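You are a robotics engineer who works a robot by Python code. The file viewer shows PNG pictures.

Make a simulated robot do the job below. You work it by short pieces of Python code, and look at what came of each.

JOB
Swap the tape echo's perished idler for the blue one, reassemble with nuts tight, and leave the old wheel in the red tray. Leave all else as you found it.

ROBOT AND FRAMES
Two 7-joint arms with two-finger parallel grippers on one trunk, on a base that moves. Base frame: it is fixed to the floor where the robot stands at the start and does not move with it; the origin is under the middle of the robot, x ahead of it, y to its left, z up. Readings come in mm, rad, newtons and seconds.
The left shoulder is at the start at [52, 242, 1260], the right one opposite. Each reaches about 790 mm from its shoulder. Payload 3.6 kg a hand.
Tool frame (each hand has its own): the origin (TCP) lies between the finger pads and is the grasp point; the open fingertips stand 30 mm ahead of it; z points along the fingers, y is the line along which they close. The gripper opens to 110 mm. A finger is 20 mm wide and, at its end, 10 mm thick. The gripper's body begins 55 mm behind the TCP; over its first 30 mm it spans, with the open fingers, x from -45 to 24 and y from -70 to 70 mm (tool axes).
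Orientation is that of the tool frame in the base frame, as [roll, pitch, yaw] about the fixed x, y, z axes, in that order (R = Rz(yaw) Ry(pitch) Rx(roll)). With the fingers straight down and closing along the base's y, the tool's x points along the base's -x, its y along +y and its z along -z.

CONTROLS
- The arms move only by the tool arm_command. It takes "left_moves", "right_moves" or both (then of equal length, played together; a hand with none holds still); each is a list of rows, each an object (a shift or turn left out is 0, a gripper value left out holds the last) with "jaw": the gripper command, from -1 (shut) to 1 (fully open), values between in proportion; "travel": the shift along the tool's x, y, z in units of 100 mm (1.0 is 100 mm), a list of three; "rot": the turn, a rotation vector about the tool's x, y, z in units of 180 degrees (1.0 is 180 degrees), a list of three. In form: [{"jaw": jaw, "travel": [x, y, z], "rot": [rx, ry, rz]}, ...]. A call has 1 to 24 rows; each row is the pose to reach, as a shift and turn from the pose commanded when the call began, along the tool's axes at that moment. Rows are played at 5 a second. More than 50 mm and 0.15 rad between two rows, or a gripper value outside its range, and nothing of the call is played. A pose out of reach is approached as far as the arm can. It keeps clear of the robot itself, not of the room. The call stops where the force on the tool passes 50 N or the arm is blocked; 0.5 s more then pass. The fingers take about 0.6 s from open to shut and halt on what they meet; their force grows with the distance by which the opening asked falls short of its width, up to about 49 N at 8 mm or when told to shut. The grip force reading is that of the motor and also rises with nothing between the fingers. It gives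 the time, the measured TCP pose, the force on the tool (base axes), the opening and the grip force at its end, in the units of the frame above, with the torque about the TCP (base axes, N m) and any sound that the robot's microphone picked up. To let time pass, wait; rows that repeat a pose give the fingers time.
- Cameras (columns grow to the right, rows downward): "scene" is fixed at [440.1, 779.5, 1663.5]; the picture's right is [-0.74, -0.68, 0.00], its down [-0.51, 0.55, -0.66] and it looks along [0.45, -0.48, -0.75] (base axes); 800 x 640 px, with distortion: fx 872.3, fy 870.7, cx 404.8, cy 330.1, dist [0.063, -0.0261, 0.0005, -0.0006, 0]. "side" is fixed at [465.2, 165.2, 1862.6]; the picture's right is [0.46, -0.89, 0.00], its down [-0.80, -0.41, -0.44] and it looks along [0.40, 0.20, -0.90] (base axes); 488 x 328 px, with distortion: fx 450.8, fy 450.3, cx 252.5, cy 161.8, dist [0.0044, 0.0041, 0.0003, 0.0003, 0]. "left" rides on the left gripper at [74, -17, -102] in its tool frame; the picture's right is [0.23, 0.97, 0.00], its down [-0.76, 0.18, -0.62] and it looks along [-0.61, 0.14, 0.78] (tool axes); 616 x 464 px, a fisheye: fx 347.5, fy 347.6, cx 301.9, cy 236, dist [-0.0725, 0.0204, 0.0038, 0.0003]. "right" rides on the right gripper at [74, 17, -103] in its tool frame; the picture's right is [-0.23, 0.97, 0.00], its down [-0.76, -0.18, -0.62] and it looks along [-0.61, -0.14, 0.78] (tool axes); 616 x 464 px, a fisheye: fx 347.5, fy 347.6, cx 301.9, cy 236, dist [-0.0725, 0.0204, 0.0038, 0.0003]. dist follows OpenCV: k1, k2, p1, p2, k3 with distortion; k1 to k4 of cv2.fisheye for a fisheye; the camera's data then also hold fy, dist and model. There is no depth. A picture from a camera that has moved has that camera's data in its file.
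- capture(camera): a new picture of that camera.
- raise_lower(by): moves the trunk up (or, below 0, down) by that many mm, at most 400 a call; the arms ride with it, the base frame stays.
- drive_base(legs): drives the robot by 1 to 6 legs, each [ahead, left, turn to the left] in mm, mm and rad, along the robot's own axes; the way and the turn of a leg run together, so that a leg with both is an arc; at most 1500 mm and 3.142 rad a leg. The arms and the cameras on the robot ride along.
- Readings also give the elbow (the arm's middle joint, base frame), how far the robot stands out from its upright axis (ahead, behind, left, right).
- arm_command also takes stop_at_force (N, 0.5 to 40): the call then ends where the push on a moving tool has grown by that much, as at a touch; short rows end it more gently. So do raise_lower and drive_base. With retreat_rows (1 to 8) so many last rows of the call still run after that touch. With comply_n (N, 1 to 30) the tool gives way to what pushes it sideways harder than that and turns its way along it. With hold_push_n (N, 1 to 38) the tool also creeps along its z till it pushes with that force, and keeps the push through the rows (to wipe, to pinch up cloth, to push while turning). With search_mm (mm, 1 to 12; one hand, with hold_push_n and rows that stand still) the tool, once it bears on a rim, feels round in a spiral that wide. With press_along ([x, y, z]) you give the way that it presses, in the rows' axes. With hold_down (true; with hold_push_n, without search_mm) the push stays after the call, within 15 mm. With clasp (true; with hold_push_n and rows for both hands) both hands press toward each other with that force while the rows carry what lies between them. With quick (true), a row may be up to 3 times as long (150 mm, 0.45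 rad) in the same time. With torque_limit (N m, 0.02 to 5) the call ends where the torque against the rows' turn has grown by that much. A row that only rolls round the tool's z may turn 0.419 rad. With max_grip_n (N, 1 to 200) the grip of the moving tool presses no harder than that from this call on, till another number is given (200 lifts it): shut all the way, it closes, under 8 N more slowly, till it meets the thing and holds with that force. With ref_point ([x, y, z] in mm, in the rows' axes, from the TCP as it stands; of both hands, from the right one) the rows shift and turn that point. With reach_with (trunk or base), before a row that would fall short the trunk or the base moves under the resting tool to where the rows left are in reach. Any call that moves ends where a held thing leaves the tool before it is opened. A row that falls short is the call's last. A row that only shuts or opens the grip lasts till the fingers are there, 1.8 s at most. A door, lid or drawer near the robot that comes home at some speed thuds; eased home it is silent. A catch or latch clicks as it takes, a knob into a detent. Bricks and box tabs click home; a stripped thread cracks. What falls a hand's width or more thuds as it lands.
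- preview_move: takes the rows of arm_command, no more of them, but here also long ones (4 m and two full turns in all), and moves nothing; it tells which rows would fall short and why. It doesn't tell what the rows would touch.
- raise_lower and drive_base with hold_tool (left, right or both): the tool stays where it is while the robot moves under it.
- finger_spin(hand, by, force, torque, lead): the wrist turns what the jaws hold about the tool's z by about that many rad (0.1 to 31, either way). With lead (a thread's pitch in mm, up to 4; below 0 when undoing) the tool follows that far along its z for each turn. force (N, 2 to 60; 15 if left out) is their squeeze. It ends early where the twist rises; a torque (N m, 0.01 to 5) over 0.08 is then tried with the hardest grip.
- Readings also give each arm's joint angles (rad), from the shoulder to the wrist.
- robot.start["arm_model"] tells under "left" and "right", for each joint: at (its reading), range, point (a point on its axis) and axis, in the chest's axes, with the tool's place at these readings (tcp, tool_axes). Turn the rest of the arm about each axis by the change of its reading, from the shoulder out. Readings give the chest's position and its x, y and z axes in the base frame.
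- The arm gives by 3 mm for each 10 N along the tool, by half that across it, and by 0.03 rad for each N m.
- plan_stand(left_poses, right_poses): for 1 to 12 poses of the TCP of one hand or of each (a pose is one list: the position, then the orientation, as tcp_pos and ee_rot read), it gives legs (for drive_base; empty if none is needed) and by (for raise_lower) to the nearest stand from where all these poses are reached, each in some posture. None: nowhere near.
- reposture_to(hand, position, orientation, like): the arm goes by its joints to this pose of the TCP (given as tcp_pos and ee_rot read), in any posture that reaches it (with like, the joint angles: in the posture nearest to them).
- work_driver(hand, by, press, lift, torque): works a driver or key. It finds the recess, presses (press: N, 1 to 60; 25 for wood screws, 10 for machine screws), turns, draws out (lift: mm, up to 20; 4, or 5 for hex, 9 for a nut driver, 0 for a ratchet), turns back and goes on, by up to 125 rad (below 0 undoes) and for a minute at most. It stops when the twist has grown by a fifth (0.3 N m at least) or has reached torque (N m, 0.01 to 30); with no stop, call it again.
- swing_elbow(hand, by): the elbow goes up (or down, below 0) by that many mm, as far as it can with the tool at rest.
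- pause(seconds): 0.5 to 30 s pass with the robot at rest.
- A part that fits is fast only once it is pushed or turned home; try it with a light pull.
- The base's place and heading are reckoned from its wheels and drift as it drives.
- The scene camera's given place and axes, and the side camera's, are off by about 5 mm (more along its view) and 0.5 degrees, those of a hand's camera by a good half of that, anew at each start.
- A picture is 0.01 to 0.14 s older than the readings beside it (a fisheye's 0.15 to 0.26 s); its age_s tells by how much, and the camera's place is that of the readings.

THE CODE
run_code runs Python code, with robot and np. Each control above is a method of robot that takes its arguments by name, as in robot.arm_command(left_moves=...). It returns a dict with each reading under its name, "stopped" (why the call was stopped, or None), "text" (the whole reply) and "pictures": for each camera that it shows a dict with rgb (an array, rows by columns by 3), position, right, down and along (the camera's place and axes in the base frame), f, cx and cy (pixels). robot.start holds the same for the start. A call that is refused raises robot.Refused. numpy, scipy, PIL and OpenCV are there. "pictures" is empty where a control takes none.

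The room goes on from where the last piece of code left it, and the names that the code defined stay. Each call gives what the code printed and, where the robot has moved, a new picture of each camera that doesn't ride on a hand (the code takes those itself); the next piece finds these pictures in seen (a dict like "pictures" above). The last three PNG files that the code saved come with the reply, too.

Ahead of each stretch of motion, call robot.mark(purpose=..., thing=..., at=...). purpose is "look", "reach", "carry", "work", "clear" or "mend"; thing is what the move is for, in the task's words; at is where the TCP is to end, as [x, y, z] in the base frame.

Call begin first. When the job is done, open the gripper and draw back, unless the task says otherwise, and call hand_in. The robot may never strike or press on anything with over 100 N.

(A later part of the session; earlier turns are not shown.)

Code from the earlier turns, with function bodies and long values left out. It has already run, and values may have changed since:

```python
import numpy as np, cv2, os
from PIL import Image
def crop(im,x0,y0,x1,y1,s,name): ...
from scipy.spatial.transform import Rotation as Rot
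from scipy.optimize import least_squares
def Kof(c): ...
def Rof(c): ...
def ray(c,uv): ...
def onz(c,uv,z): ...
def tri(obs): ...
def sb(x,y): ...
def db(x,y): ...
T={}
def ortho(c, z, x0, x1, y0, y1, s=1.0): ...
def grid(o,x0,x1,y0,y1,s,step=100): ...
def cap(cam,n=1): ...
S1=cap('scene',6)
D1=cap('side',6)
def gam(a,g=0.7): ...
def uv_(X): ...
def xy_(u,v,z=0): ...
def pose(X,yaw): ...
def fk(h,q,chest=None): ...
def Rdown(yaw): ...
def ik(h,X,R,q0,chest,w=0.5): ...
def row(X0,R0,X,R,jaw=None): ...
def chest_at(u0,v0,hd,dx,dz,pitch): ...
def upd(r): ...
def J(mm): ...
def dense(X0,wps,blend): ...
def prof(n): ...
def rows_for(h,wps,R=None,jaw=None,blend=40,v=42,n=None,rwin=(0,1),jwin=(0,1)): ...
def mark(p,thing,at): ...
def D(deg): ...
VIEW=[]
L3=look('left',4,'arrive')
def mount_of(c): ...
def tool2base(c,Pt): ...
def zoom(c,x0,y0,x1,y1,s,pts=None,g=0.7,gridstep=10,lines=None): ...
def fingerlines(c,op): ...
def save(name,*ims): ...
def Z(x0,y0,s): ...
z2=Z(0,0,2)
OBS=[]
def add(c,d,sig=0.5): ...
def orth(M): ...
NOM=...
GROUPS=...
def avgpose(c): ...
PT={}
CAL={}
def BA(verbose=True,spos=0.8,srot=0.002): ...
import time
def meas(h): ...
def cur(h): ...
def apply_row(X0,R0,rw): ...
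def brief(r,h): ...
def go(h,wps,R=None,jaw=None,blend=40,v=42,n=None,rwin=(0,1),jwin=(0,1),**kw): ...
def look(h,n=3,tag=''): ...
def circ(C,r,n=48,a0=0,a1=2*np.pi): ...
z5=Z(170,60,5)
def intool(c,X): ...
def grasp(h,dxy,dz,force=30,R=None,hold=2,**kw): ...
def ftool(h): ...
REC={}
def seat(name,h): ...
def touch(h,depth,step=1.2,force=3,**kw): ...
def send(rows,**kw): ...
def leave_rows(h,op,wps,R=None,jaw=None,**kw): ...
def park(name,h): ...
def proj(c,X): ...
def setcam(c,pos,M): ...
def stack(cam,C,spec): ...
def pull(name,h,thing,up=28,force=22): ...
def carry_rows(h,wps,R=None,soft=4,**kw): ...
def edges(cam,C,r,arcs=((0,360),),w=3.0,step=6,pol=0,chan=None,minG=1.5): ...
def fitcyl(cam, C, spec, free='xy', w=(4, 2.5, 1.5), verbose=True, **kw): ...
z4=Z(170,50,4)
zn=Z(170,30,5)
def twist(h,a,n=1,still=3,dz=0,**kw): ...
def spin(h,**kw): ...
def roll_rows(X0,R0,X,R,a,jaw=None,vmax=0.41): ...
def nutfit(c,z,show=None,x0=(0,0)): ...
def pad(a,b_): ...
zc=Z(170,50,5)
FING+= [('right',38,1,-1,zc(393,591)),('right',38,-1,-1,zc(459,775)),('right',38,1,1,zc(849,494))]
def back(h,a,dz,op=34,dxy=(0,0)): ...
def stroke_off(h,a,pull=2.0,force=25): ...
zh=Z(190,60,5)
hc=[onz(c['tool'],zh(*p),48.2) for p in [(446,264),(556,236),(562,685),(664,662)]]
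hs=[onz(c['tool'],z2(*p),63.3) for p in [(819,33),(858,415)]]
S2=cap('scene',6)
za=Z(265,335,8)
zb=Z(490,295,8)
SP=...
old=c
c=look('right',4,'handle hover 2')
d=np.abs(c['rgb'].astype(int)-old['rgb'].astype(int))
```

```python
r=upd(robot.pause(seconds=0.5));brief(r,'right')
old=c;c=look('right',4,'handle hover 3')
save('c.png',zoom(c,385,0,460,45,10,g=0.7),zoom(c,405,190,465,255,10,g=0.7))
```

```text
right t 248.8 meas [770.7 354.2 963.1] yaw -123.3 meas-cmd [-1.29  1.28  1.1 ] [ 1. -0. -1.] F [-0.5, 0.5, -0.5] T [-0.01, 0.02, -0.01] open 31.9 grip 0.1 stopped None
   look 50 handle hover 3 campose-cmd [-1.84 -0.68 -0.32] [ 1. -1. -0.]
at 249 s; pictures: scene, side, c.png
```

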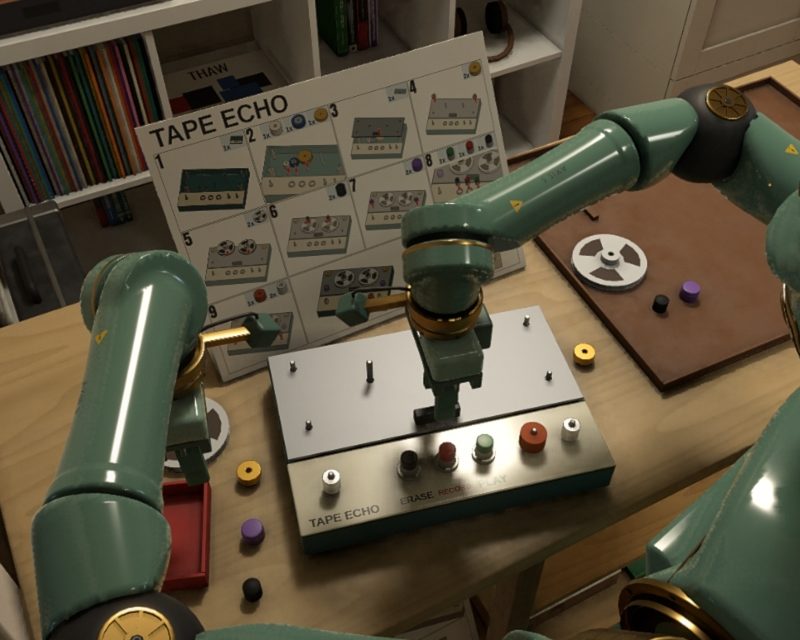

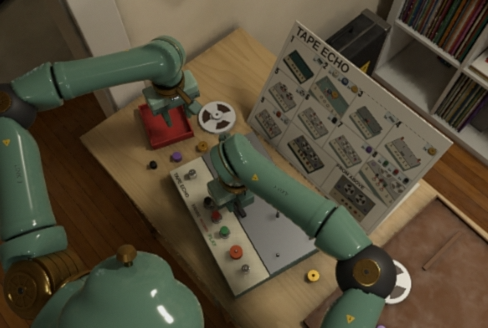

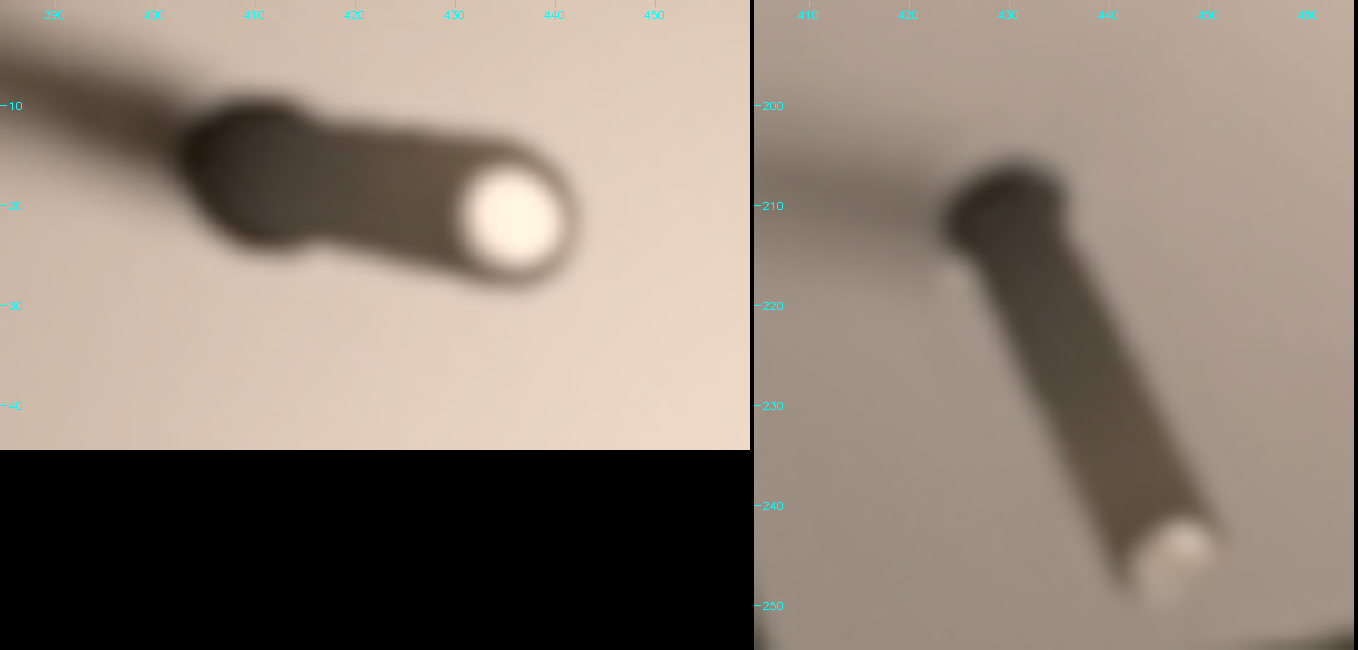

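```python
def BA(verbose=True,spos=0.7,srot=0.002):
    views=[];[views.append(c) for c,_,_,_ in OBS if not any(c is v for v in views)]
    names=sorted({k for _,k,_,_ in OBS});nv=len(views)
    vi=[[i for i,v in enumerate(views) if v is c][0] for c,_,_,_ in OBS]
    base=[avgpose(c) if 'hand' in c else (np.array(c['position']),Rof(c)) for c in views]
    idx=[[j for j in range(len(OBS)) if vi[j]==i] for i in range(nv)]
    ni={k:i for i,k in enumerate(names)}
    pm=[np.r_[0,0,2.0,0,0,0] if v.get('stale') else np.zeros(6) for v in views]
    ps=[(np.r_[1.0,1.0,2.0,[srot*1000]*3] if v.get('stale') else np.r_[[spos]*3,[srot*1000]*3]) if 'hand' in v else np.r_[[8]*3,[10]*3] for v in views]
    for k in names:
        if k not in PT:
            o=[(c,p) for c,n,p,_ in OBS if n==k]
            PT[k]=tri(o)[0] if len(o)>1 else onz(o[0][0],o[0][1],900)
    pid=[[ni[OBS[j][1]] for j in idx[i]] for i in range(nv)];ob=[np.array([OBS[j][2] for j in idx[i]]) for i in range(nv)];sg=[np.array([OBS[j][3] for j in idx[i]])[:,None] for i in range(nv)]
    FG={h:np.array([[op,sx,sy,p[0],p[1]] for hh,op,sx,sy,p in FING if hh==h]) for h in NOM}
    def unpack(x):
        mo={h:(NOM[h][0]+x[6*i:6*i+3],Rot.from_rotvec(x[6*i+3:6*i+6]/1000).as_matrix()@NOM[h][1]) for i,h in enumerate(['left','right'])}
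        cams=[];tc=[];E=x[15:15+6*nv].reshape(nv,6);dRs=Rot.from_rotvec(E[:,3:]/1000).as_matrix()
        for i,c in enumerate(views):
            e=E[i];dR=dRs[i]
            if 'hand' in c:
                X,R=base[i][0]+e[:3],dR@base[i][1];p,M=mo[c['hand']];cams.append(setcam(c,X+R@p,M@R.T));tc.append((X,R))
            else: cams.append(setcam(c,base[i][0]+e[:3],dR@base[i][1]));tc.append(None)
        return mo,cams,tc,x[15+6*nv:].reshape(-1,3)
    def res(x,det=False):
        mo,cams,tc,Pp=unpack(x);out=[];dd=[]
        for i in range(nv):
            e=proj(cams[i],Pp[pid[i]])-ob[i];out.append((e/sg[i]).ravel());dd.append(e)
            out.append((x[15+6*i:21+6*i]-pm[i])/ps[i])
        for h,F in FG.items():
            e=proj(setcam(L3,*mo[h]),np.c_[F[:,1]*(10+x[12]),F[:,2]*(F[:,0]/2+x[13]),np.full(len(F),30+x[14])])-F[:,3:];out.append(e.ravel()/0.9)
        out.append(x[:12]/np.tile([3,3,3,5,5,5],2));out.append(x[12:15]/[0.5,1,0.5])
        for g in GROUPS:
            z=np.array([Pp[ni[k],2] for k in g if k in ni])
            if len(z): out.append((z-z.mean())/0.1)
        for g in VERT:
            z=np.array([Pp[ni[k],:2] for k in g if k in ni])
            if len(z): out.append(((z-z.mean(0))/0.25).ravel())
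        return dd if det else np.concatenate(out)
    x0=np.r_[np.zeros(15+6*nv),np.array([PT[k] for k in names]).ravel()]
    s=least_squares(res,x0,loss='soft_l1',f_scale=2,x_scale='jac',max_nfev=25)
    mo,cams,tc,Pp=unpack(s.x);CAL.update(mo)
    for k in names: PT[k]=Pp[ni[k]].copy()
    for c,cc,t in zip(views,cams,tc): c['fit']=cc;c['tcpfit']=t
    for c in VIEW: c['tool']=setcam(c,*CAL[c['hand']])
    if verbose:
        dd=res(s.x,True);print('cost',s.cost,'mounts',s.x[:12],'fing',s.x[12:15])
        for i in range(nv):
            print(views[i].get('key',views[i].get('tag')),s.x[15+6*i:21+6*i],'rms %.2f'%np.sqrt((dd[i]**2).mean()),[(OBS[j][1],np.round(e,1).tolist()) for j,e in zip(idx[i],dd[i]) if np.abs(e).max()>1.2])
for v in VIEW[2:50]: v['stale']=True
VERT=[['capL','tsL'],['capR','tsR'],['purL','tpL'],['purR','tpR'],['nutL','tnL'],['nutR','tnR']]
add(S1,SP,0.4)
for k,p in SP.items(): PT[k]=onz(S1['fit'],p,900 if k[0]=='h' else {'n':912,'s':933,'p':910}[k[1]])
PT['tsR']=np.r_[PT['capR'][:2],933];PT['hsR']=np.r_[PT['capR'][:2],900]
add(c,dict(hsL=(410.4,16.5),hsR=(429.6,210.8),tsL=(436,21),tsR=(447,244.8)),0.5)
add(VIEW[11],dict(tsL=z4(527,581)));add(VIEW[32],dict(tsR=zc(644,751)))
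add(VIEW[28],dict(tpR=zc(447,1034),hpR=zc(451,987)));add(VIEW[37],dict(tpR=zn(774,1241),hpR=zn(766,1187)))
GROUPS[4]+=['hnL','hsL','hpL','hnR','hpR','hsR'];GROUPS+=[['tsL','tsR'],['tpL','tpR'],['tnL','tnR']]
t0=time.time();BA();print(time.time()-t0)
for k in ['purL','tpL','hpL','nutL','tnL','hnL','capL','tsL','hsL','purR','tpR','hpR','nutR','tnR','hnR','capR','tsR','hsR','w1','pFL','hFL','shBL','rib1']: print(k,PT[k])
save('a.png',zoom(c,240,70,380,220,7,g=0.6))
_look=look
def look(h,n=3,tag='',rest=True):
    if rest:
        r=upd(robot.pause(seconds=0.5));print('   rest F',r.get(h+'_mean force',r[h+'_ft_force']),'T',r[h+'_torque'])
    return _look(h,n,tag)
```

```text
cost 68.18226553063337 mounts [-5.22  0.71  3.   -4.23  0.63 -0.45 -3.    0.91  0.69  2.93 -0.39 -1.68] fing [-0.24  1.06 -0.05]
S [-11.78  -4.01   7.35   4.51   0.82  -1.56] rms 0.32 [('shBR', [0.1, -1.4])]
D [-1.88 -7.78  3.12 -2.99  2.59  3.33] rms 0.43 []
arrive [ 0.05  0.75 -0.31 -0.05 -0.63  0.39] rms 0.33 []
arrive [-0.    0.44  0.35 -0.47 -0.73 -0.35] rms 0.40 []
purL hover [ 0.71 -1.25 -0.63  1.21  0.   -0.57] rms 0.35 []
capL hover [ 0.04  0.25  0.35 -0.02  0.16  0.65] rms 0.18 []
reelL pre [-0.83  0.26  1.84 -0.06 -0.    0.22] rms 0.15 []
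nutL hover [ 0.23 -0.67  2.87 -0.12  0.33 -0.17] rms 0.50 []
purR hover [ 0.17  0.12  1.57  1.    0.68 -0.9 ] rms 0.49 []
capR hover [-0.07 -1.02  1.31 -0.46  0.5  -0.22] rms 0.19 []
reelR pre [-0.62 -0.    2.11 -0.01 -0.01  0.58] rms 0.12 []
nutR hover [ 0.46  0.49  0.85  0.13 -0.27  0.88] rms 0.15 []
handle hover 3 [-0.02 -0.26  0.55 -0.35 -0.32 -0.26] rms 0.11 []
12.633737325668335
purL [864.1  454.05 916.89]
tpL [864.08 454.08 909.87]
hpL [863.85 454.72 900.04]
nutL [934.38 411.83 914.46]
tnL [934.39 411.89 912.83]
hnL [934.7  412.07 900.04]
capL [859.88 364.51 937.22]
tsL [860.06 364.41 932.17]
hsL [859.76 365.06 900.05]
purR [715.68 228.33 916.89]
tpR [715.79 228.31 909.87]
hpR [715.86 228.69 900.05]
nutR [782.84 181.15 914.43]
tnR [782.88 181.14 912.83]
hnR [782.73 180.9  900.04]
capR [796.37 267.49 937.24]
tsR [796.65 267.55 932.14]
hsR [796.34 268.23 900.04]
w1 [865.45 404.04 911.12]
pFL [779.18 545.04 894.98]
hFL [782.06 376.37 915.34]
shBL [1009.38  458.24  856.23]
rib1 [849.33 -72.2  858.63]
at 249 s; pictures: a.png
```

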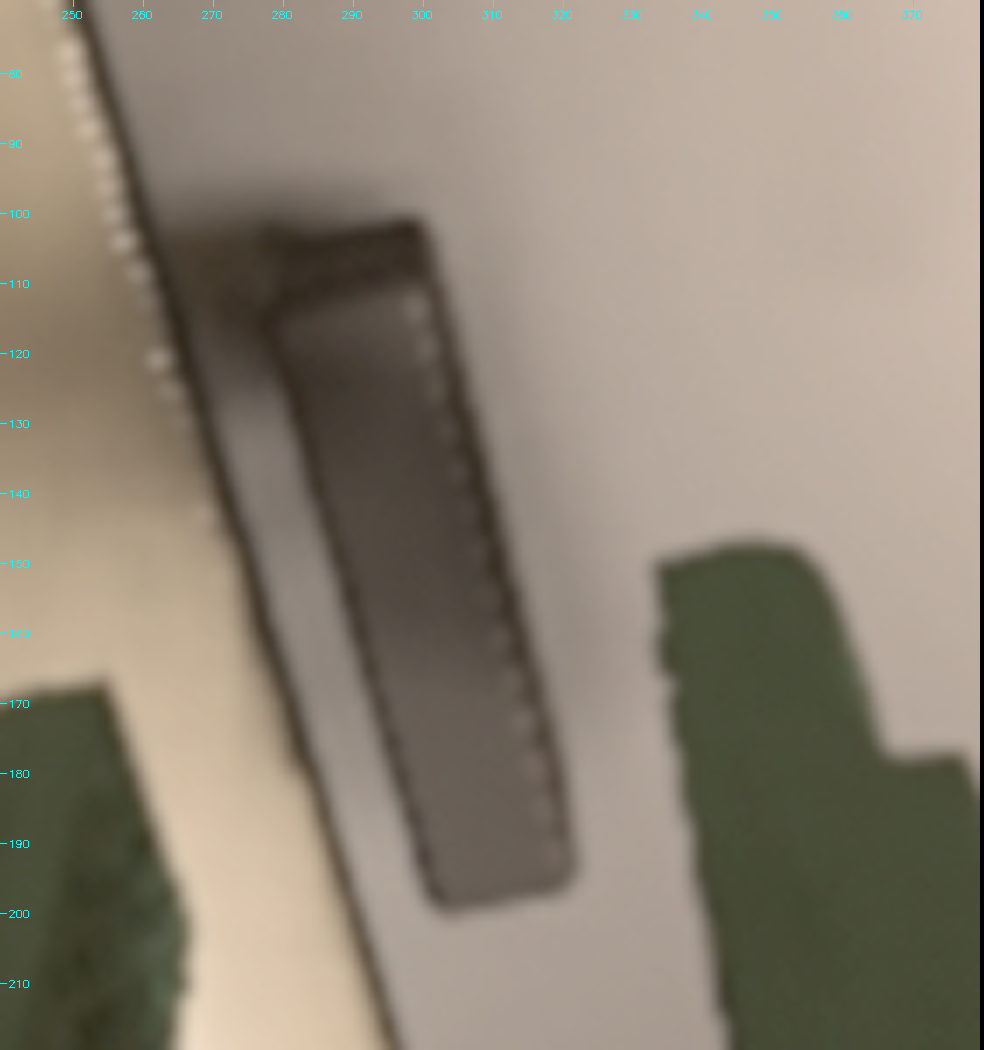

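```python
zq=Z(240,70,7)
hc=np.array([onz(c['tool'],zq(*p),47.6) for p in [(268,312),(428,278),(432,924),(582,888)]]);print(hc,hc.mean(0))
a,b_=intool(c,PT['tsL']),intool(c,PT['tsR']);print(a,b_,(a+b_)/2)
def grasp(h,dxy,dz,force=30,R=None,hold=2,**kw):
    X0,R0=cur(h);X=X0+R0@np.array([dxy[0],dxy[1],0]);X[2]-=dz
    R=R0 if R is None else R
    n=max(2,int(np.ceil(dz/14))+1)
    rows=[]
    for i,f in enumerate(prof(n)):
        g=min(1,f*1.8);Xi=X0+(X-X0)*np.array([g,g,f])
        rows.append(row(X0,R0,Xi,R0@Rot.from_rotvec(Rot.from_matrix(R0.T@R).as_rotvec()*g).as_matrix()))
    rows+= [row(X0,R0,X,R)]*(2 if dz>8 else 1)+[row(X0,R0,X,R,-1)]*hold
    return send({h:rows},max_grip_n=force,**kw)
o=hc.mean(0);ang=np.arctan2(a[1]-b_[1],a[0]-b_[0]);print(ang)
Rg=cur('right')[1]@Rot.from_rotvec([0,0,ang]).as_matrix()
r=grasp('right',((a[0]+b_[0])/2,o[1]),30.2,force=200,R=Rg,hold=3);print(ftool('right'))
c=look('right',4,'handle grip',rest=False)
crop(gam(c['rgb'],.8),0,0,616,464,2,'b.png')
```

```text
[[ 24.92  -3.69  47.6 ]
 [ 24.76   6.84  47.6 ]
 [-23.79  -4.34  47.6 ]
 [-23.22   7.01  47.6 ]] [ 0.67  1.45 47.6 ]
[58.82 68.59 30.86] [-56.96  68.86  30.75] [ 0.93 68.73 30.8 ]
-0.0023162652611004642
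right t 250.9 meas [772.3 352.1 932.2] yaw -123.3 meas-cmd [-1.41 -0.79  0.4 ] [ 0.  2. -3.] F [-3.5, -0.3, -0.1] T [-0.01, 0.04, 0.01] open 11.6 grip 48.8 stopped None
(array([-2.17, -2.77,  0.1 ]), array([ 0.03, -0.03, -0.01]))
   look 51 handle grip campose-cmd [-0.78 -0.66 -0.91] [1. 1. 0.]
at 251 s; pictures: scene, side, b.png
```

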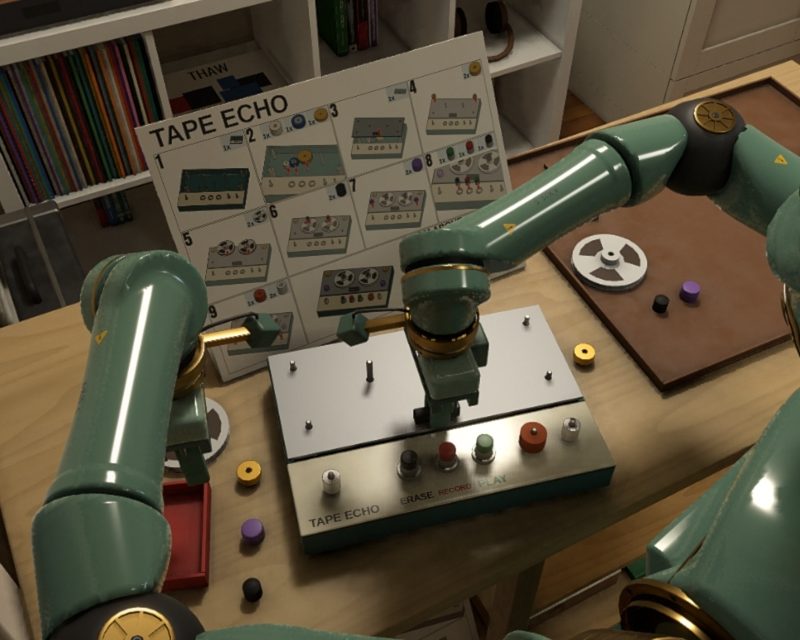

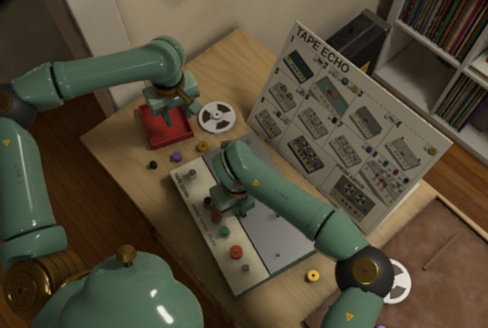

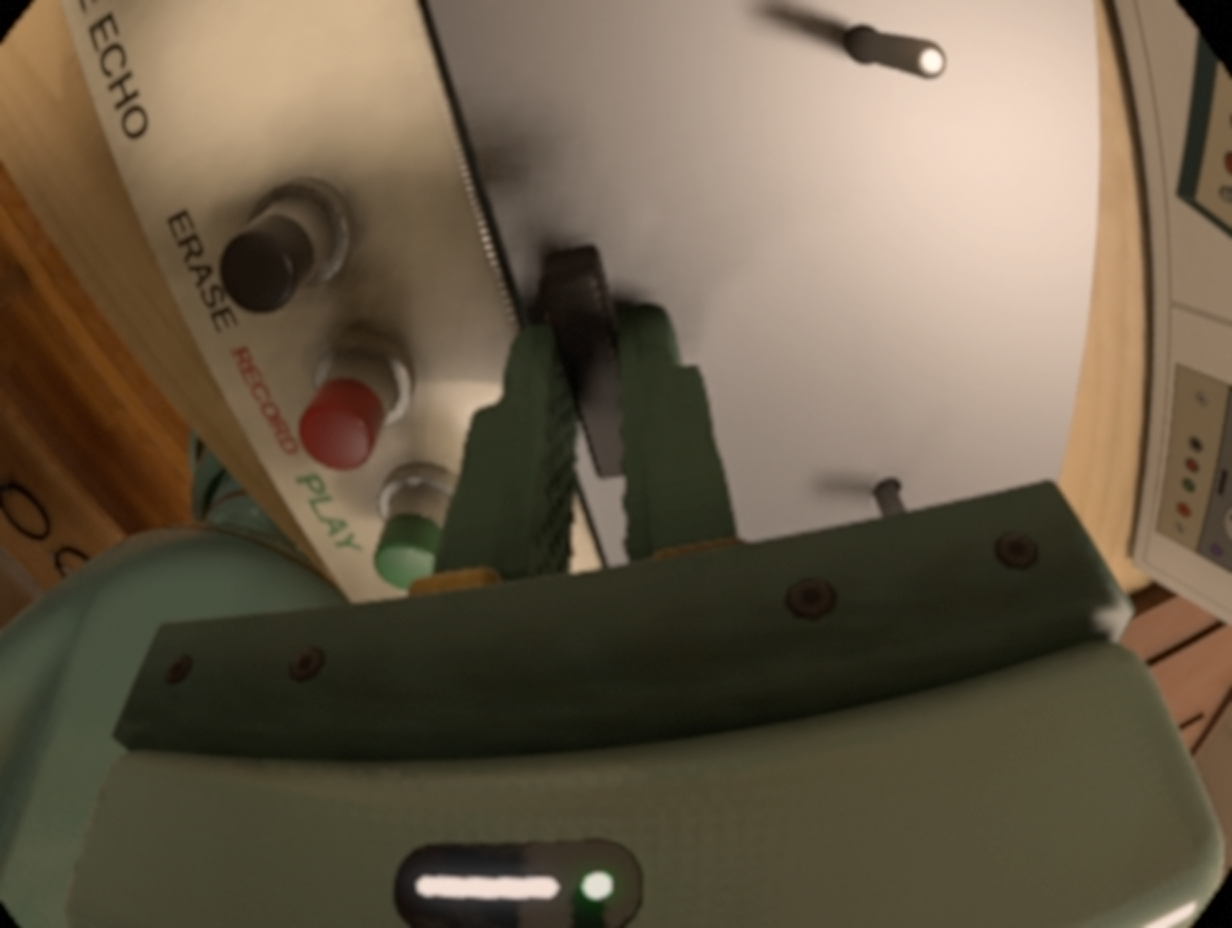

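```python
seat('deck','right');X=REC['deck']['seat'][0]
mark('work','deck plate',X+[0,0,39])
r=go('right',[X+[0,0,1],X+[0,0,39]],blend=0.5,v=6,stop_at_force=18)
c=look('right',4,'deck lifted');REC['deck']['upview']=c;REC['deck']['up']=cur('right');print(ftool('right'))
S3=cap('scene',6);REC['deck']['upscene']=S3
crop(gam(c['rgb'],.8),0,0,616,464,2,'b.png')
g=REC['deck']['seatview']
save('c.png',zoom(g,410,0,480,50,8,g=0.7),zoom(c,410,0,480,50,8,g=0.7))
save('a.png',zoom(g,420,225,470,265,12,g=0.7),zoom(c,420,225,470,265,12,g=0.7))
```

```text
right t 253.4 meas [772.  354.  969.8] yaw -123.2 meas-cmd [-1.19  1.15 -1.  ] [-1.  1. -1.] F [-0.9, -0.8, -5.1] T [0.1, 0.2, 0.03] open 11.6 grip 49.4 stopped None
   rest F [0.09, 0.29, -4.65] T [0.16, 0.19, 0.02]
   look 52 deck lifted campose-cmd [-0.54 -1.8  -0.47] [0. 1. 1.]
(array([0.36, 0.  , 4.8 ]), array([ 0.25,  0.03, -0.02]))
at 254 s; pictures: scene, side, b.png, c.png, a.png
```

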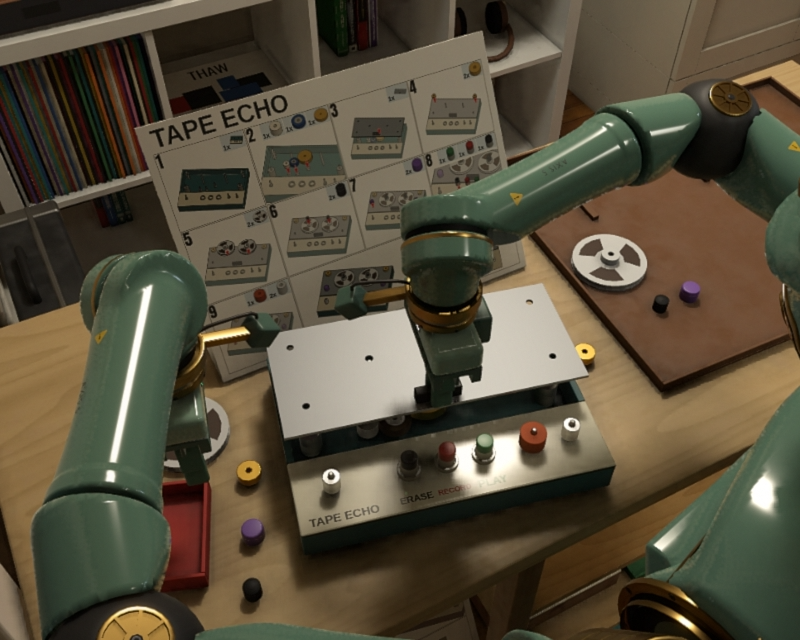

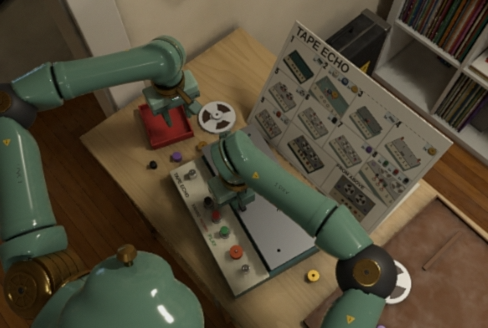

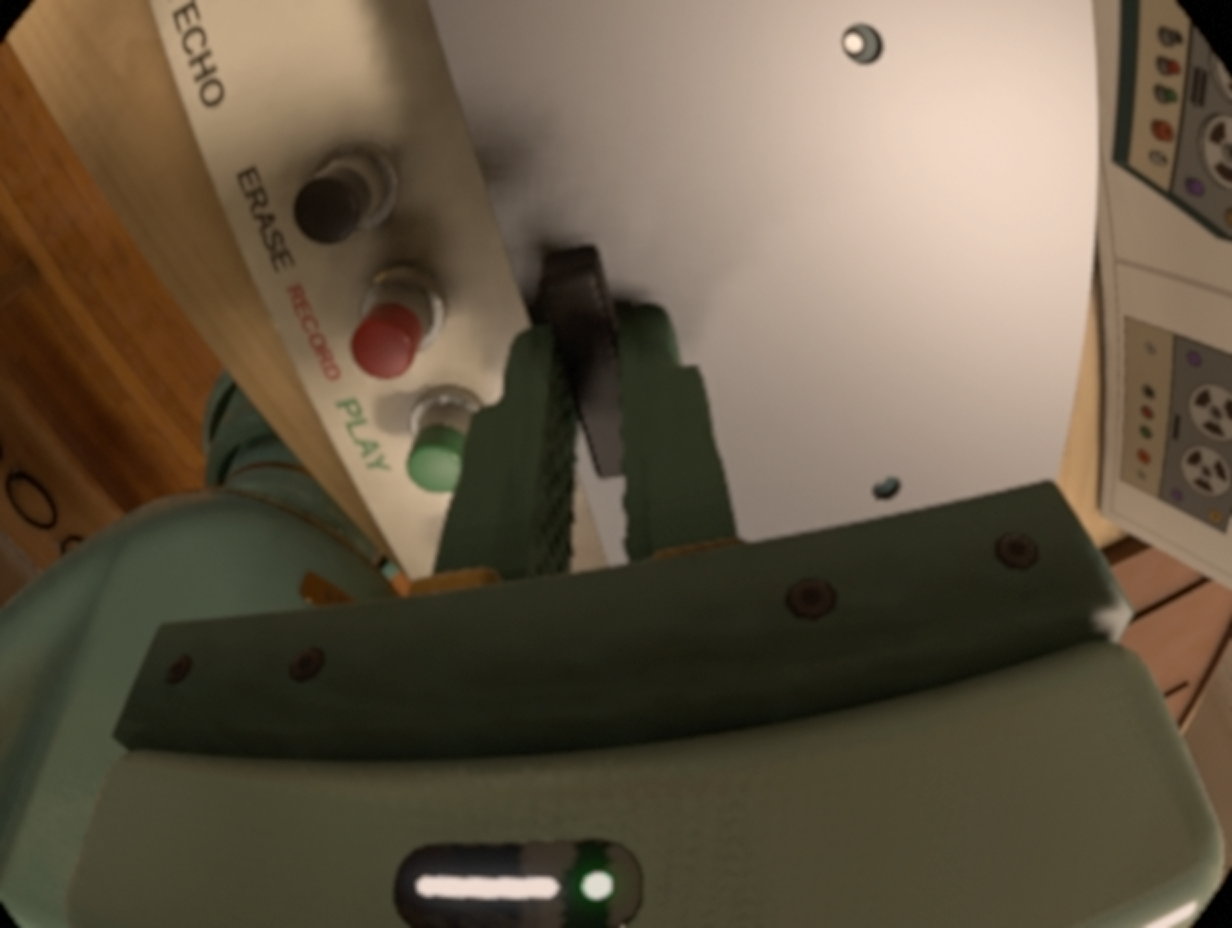

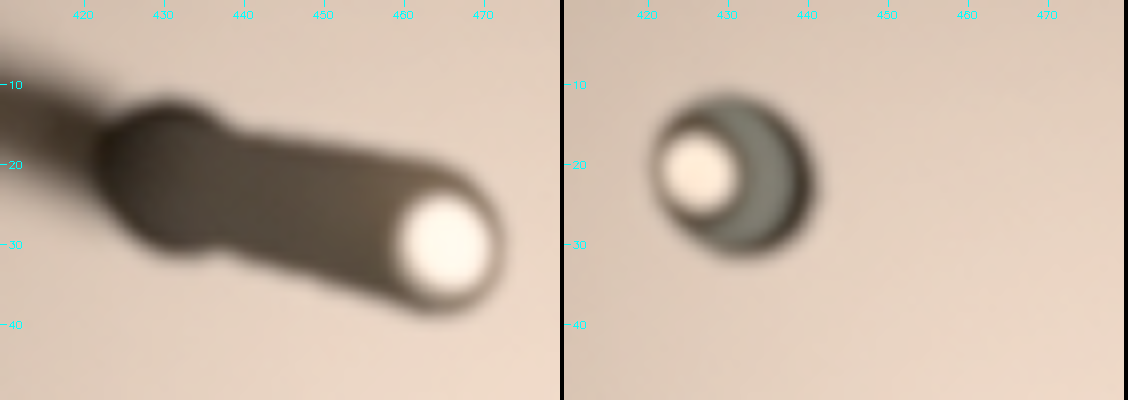

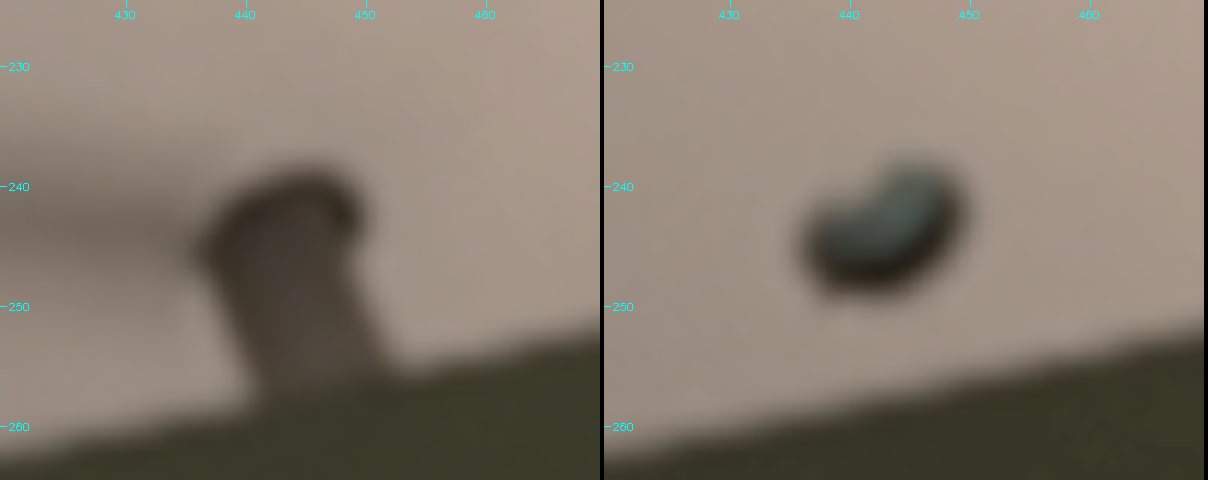

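```python
print([uv_(PT[k]) for k in('rib1','rib1b','rib2','rib2b')])
X=cur('right')[0];Rrib=D(-110.5)
pl=xy_(826,128,905)
rows=rows_for('right',[X+[0,0,18],xy_(665,150,992),xy_(826,128,965),pl],Rrib,blend=[14,70,40],v=40,rwin=(0.05,0.6))
print(len(rows),robot.preview_move(right_moves=rows)['text'])
X0,R0=cur('right');worst=1e9
for w in rows:
    Xw,Rw=apply_row(X0,R0,w)
    for t in np.linspace(-163,163,12):
        p=uv_(Xw+Rw@np.array([t,128,33]))
        if p[1]>345: worst=min(worst,790+0.585*(p[2]-854)-p[0])
print('sheet clearance',worst)
assert worst>35 and len(rows)<=24
mark('carry','deck plate',pl-[0,0,9])
r=send({'right':rows})
r=touch('right',14,step=1.2,force=3)
c=look('right',4,'deck on ribs')
crop(gam(c['rgb'],.8),0,0,616,464,2,'b.png')
S4=cap('scene',8);D4=cap('side',8)
save('a.png',zoom(S4,260,295,620,480,4,g=0.6))
```

```text
[array([822.8 , 222.64, 858.63]), array([950.37, 221.39, 858.63]), array([816.08,  34.  , 858.63]), array([943.15,  31.06, 858.63])]
19 every row is in reach
sheet clearance 65.4012178586255
right t 258.1 meas [ 818.3 -163.6  905.2] yaw -110.4 meas-cmd [-1.66 -1.37  0.2 ] [ 1. -1.  2.] F [0.4, 0.2, -4.5] T [0.08, 0.24, 0.01] open 11.6 grip 49.1 stopped None
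right t 260.2 meas [ 819.9 -163.4  899.3] yaw -110.4 meas-cmd [-0.06 -1.17 -0.01] [-2. -5.  1.] F [0.7, -1.0, -2.7] T [0.05, 0.02, -0.08] open 11.6 grip 49.1 stopped stopped in row 8 (right hand): the force on the tool changed by as much as was asked; the commanded pose now lies on the row's line, as far along as the tool got
   >> stopped in row 8 (right hand): the force on the tool changed by as much as was asked; the commanded pose now lies on the row's line, as far along as the tool got
   rest F [0.17, 0.02, -3.14] T [0.08, 0.21, 0.05]
   look 53 deck on ribs campose-cmd [-0.38 -0.   -0.56] [-1. -3.  3.]
at 261 s; pictures: scene, side, b.png, a.png
```

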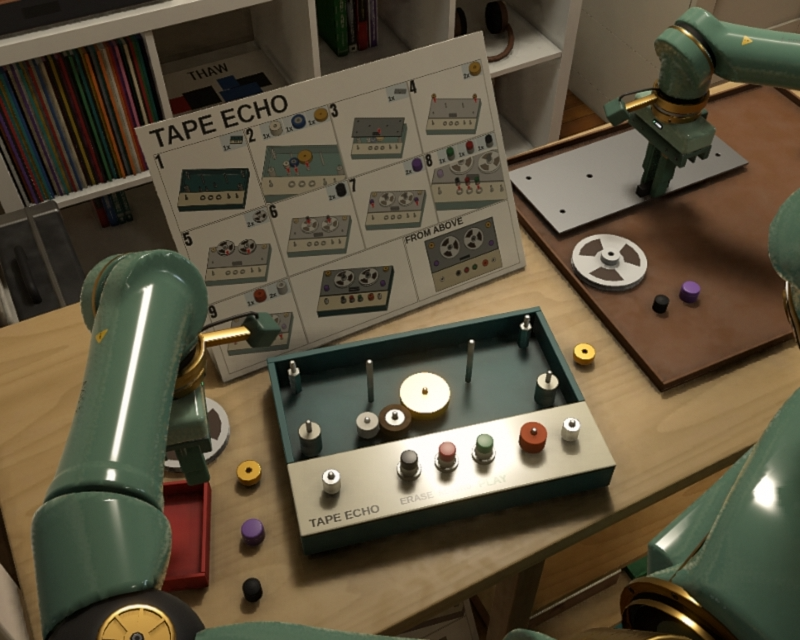

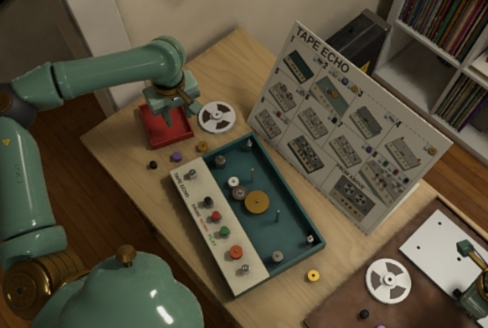

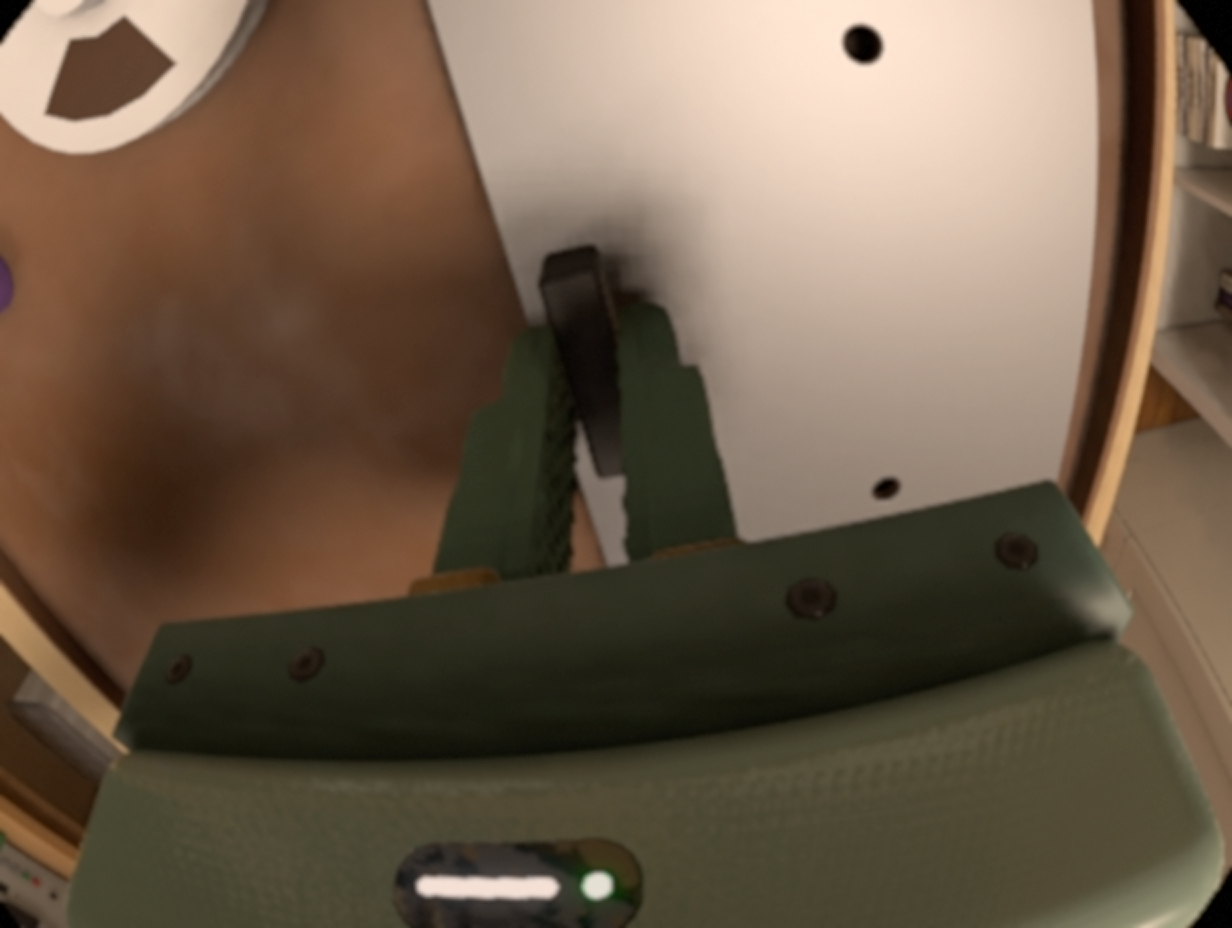

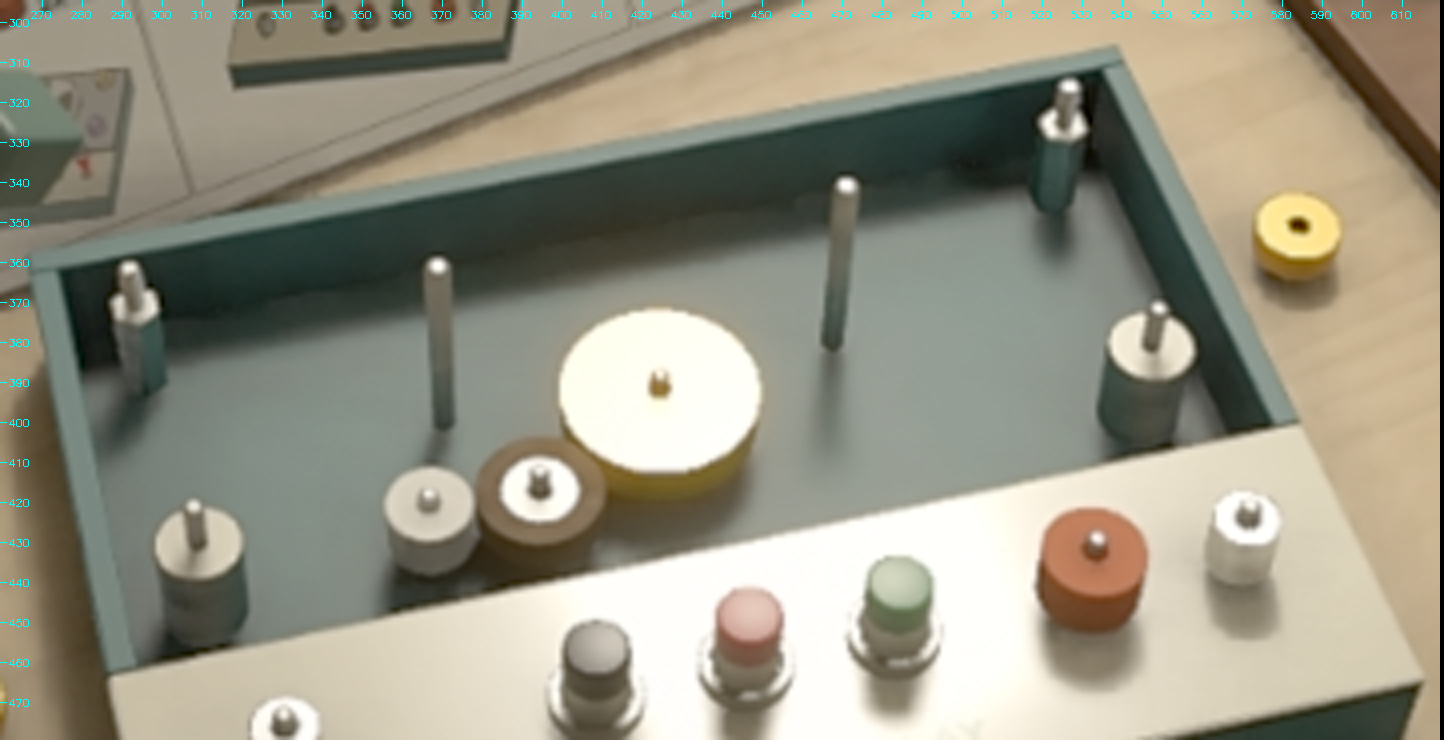

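```python
S4f=setcam(S4,S1['fit']['position'],S1['fit']['M']);D4f=setcam(D4,D1['fit']['position'],D1['fit']['M'])
save('a.png',zoom(S4,345,360,465,455,10,g=0.6))
save('b.png',zoom(D4,210,160,290,230,14,g=0.6))
```

```text
at 261 s; pictures: a.png, b.png
```

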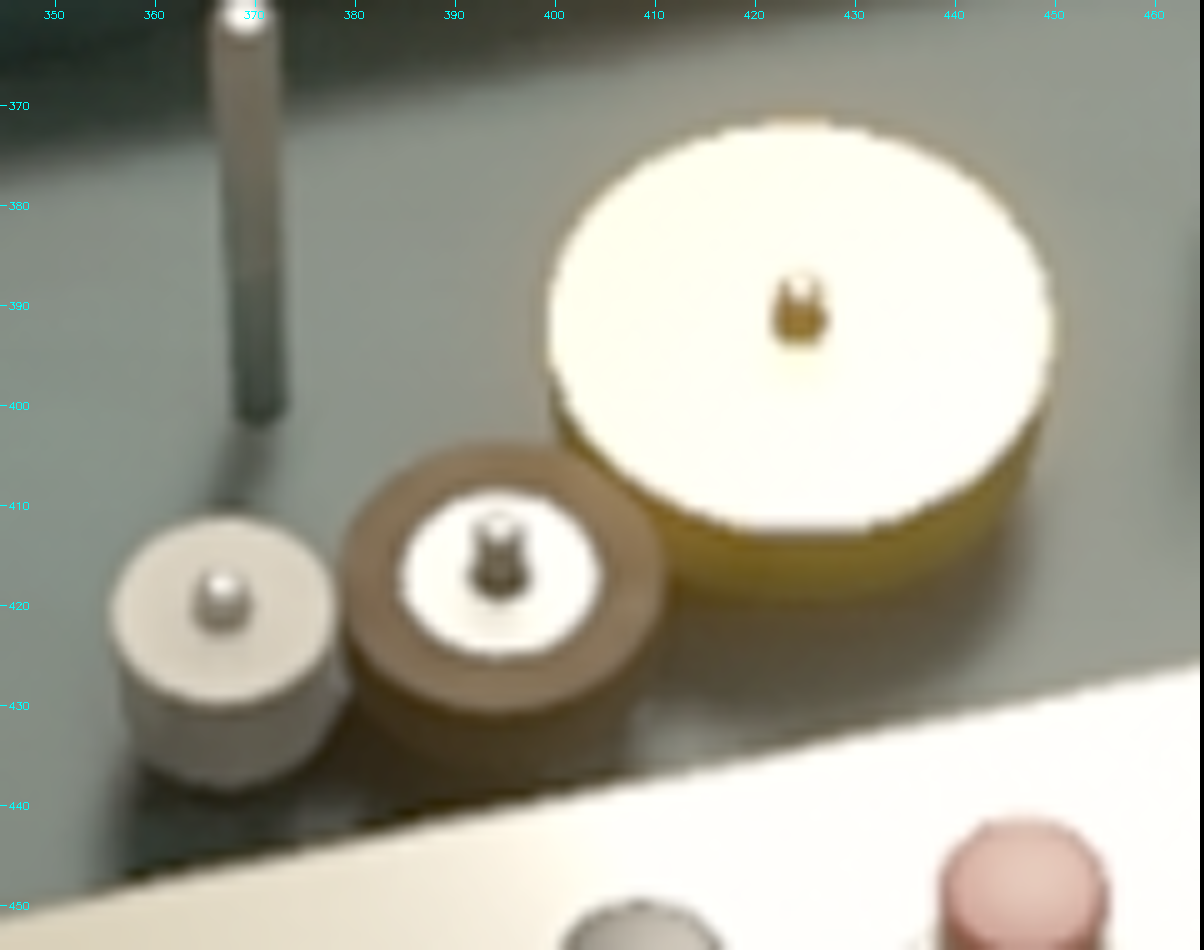

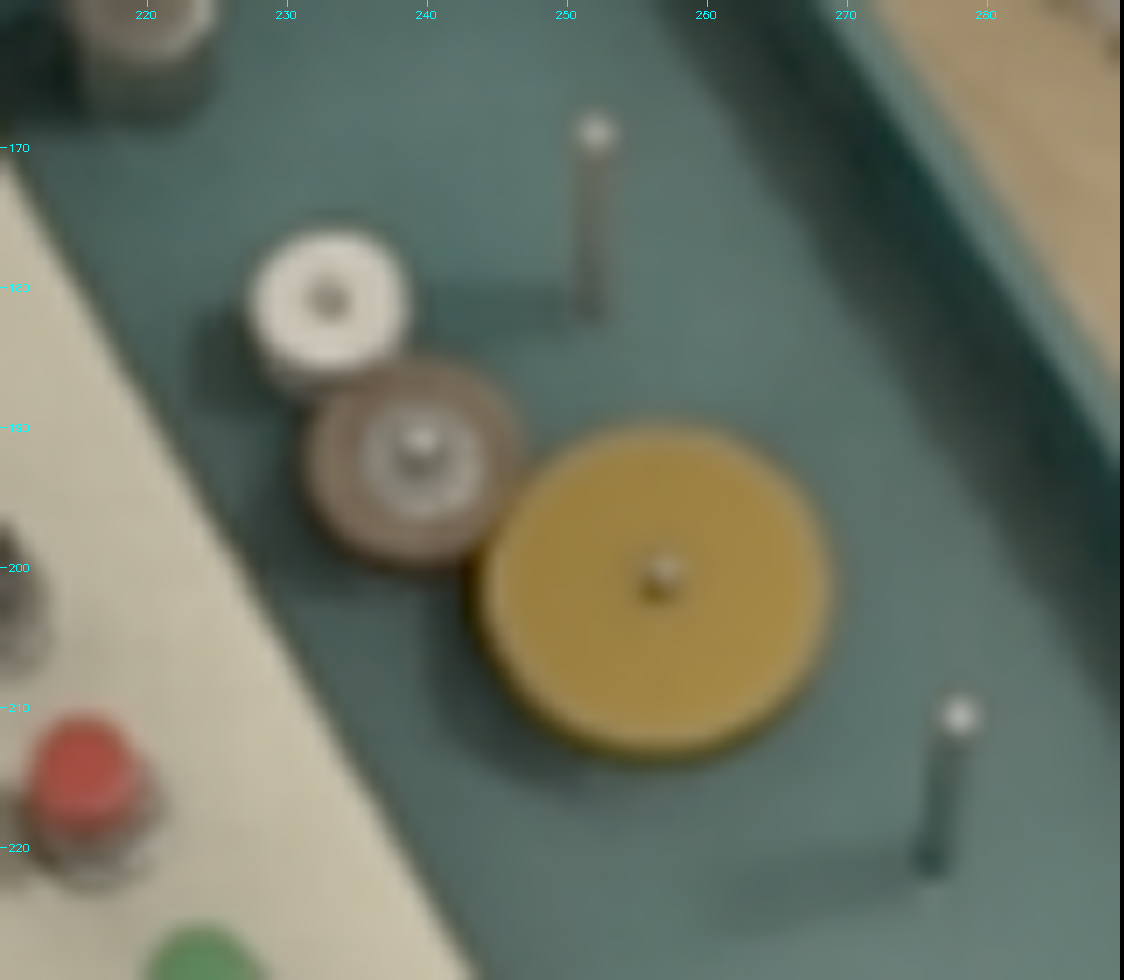

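```python
zs4=Z(345,360,10);zd4=Z(210,160,14)
I={'pul':((223,609),(330,302)),'idl':((503,577),(416,463)),'idlhub':((500,574),(423,464)),'idltip':((499,526),(424,438)),'fly':((801,325),(657,586)),'flytip':((800,285),(665,570)),'tsL':((244,13),(596,133))}
IN={}
for k,(a,b_) in I.items():
    X,e=tri([(S4f,zs4(*a)),(D4f,zd4(*b_))]);IN[k]=X;print(k,X,e)
for k,r0 in [('pul',12),('idl',18),('fly',28)]:
    x,e,l=fitcyl(S4f,IN[k],[(0,r0,((0,360),))],'xyr',w=(2,1.5));print(k,r0+x[3]);IN[k+'r']=r0+x[3]
A_=np.array([np.cos(np.radians(-33.3)),np.sin(np.radians(-33.3)),0]);B_=np.array([-A_[1],A_[0],0])
def ab(X): d=X-IN['idl'];return np.array([d@A_,d@B_,X[2]])
for k in ['pul','fly','idltip']: print(k,ab(IN[k]))
for k in ['tsL','tsR','pBL','pBR','tpL']: print(k,ab(PT[k]))
print('floor',[onz(S4f,zs4(259,408),z) for z in (855,858,862)])
print('blk',ab(T['blk']+[-4,-5,0]))
```

```text
pul [830.8  400.42 886.99] [array([-0.1, -0.1]), array([-0. ,  0.1])]
idl [813.13 374.51 882.66] [array([-0., -0.]), array([-0.,  0.])]
idlhub [814.17 373.72 881.25] [array([0.1, 0.1]), array([ 0. , -0.1])]
idltip [814.71 373.7  890.26] [array([-0.2, -0.2]), array([-0. ,  0.1])]
fly [811.01 327.89 884.96] [array([-0.1, -0.1]), array([-0. ,  0.1])]
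flytip [812.1  327.02 890.62] [array([-0.2, -0.1]), array([-0. ,  0.1])]
tsL [860.16 364.67 933.26] [array([-0.1, -0.1]), array([-0. ,  0.1])]
   fit [830.54 400.42 886.99  -0.02] n 60 med 0.06
pul 11.98465075845615
   fit [813.75 374.48 882.66  -0.04] n 51 med 0.06
idl 17.956130988691502
   fit [811.14 327.89 884.96   0.27] n 60 med 0.06
fly 28.273128580892333
pul [  0.55  31.36 886.99]
fly [ 23.83 -40.12 884.96]
idltip [  1.77   0.19 890.26]
tsL [ 44.77  17.33 932.17]
tsR [ 44.95 -98.44 932.14]
pBL [-38.2  124.46 895.03]
pBR [ -37.67 -204.62  895.02]
tpL [ -1.1   94.48 909.87]
floor [array([863.65, 362.07, 855.  ]), array([862.05, 363.59, 858.  ]), array([859.91, 365.62, 862.  ])]
blk [-77.2    3.4  926.15]
at 261 s; pictures: none, as the robot has not moved
```

```python
def onx(c,uv,x):
    d=ray(c,uv);o=np.array(c['position']);return o+d*(x-o[0])/d[0]
v=VIEW[2]
print('left finger -y, opening 41.6')
for p in [(424,437),(350,419),(300,440),(270,490),(243,578),(178,578),(150,625),(100,750),(50,860),(0,960)]:
    X=onx(v['tool'],z5(*p),10);print(p,'thick %.1f  above tip %.1f'%(-X[1]-20.8,30-X[2]))
print('+y finger')
for p in [(941,547),(1020,562),(1055,595),(1103,745),(1172,777),(1215,900),(1280,1060),(1330,1190)]:
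    X=onx(v['tool'],z5(*p),10);print(p,'thick %.1f  above tip %.1f'%(X[1]-20.8,30-X[2]))
```

```text
left finger -y, opening 41.6
(424, 437) thick 1.2  above tip 0.5
(350, 419) thick 7.5  above tip -0.5
(300, 440) thick 10.7  above tip 5.1
(270, 490) thick 11.3  above tip 14.5
(243, 578) thick 10.5  above tip 28.0
(178, 578) thick 14.7  above tip 29.5
(150, 625) thick 15.1  above tip 35.9
(100, 750) thick 14.6  above tip 50.0
(50, 860) thick 14.7  above tip 60.3
(0, 960) thick 15.1  above tip 68.4
+y finger
(941, 547) thick 0.8  above tip 0.9
(1020, 562) thick 8.1  above tip 0.1
(1055, 595) thick 10.4  above tip 4.9
(1103, 745) thick 9.5  above tip 27.6
(1172, 777) thick 14.6  above tip 29.9
(1215, 900) thick 14.1  above tip 44.1
(1280, 1060) thick 14.5  above tip 59.1
(1330, 1190) thick 14.9  above tip 69.6
at 261 s; pictures: none, as the robot has not moved
```

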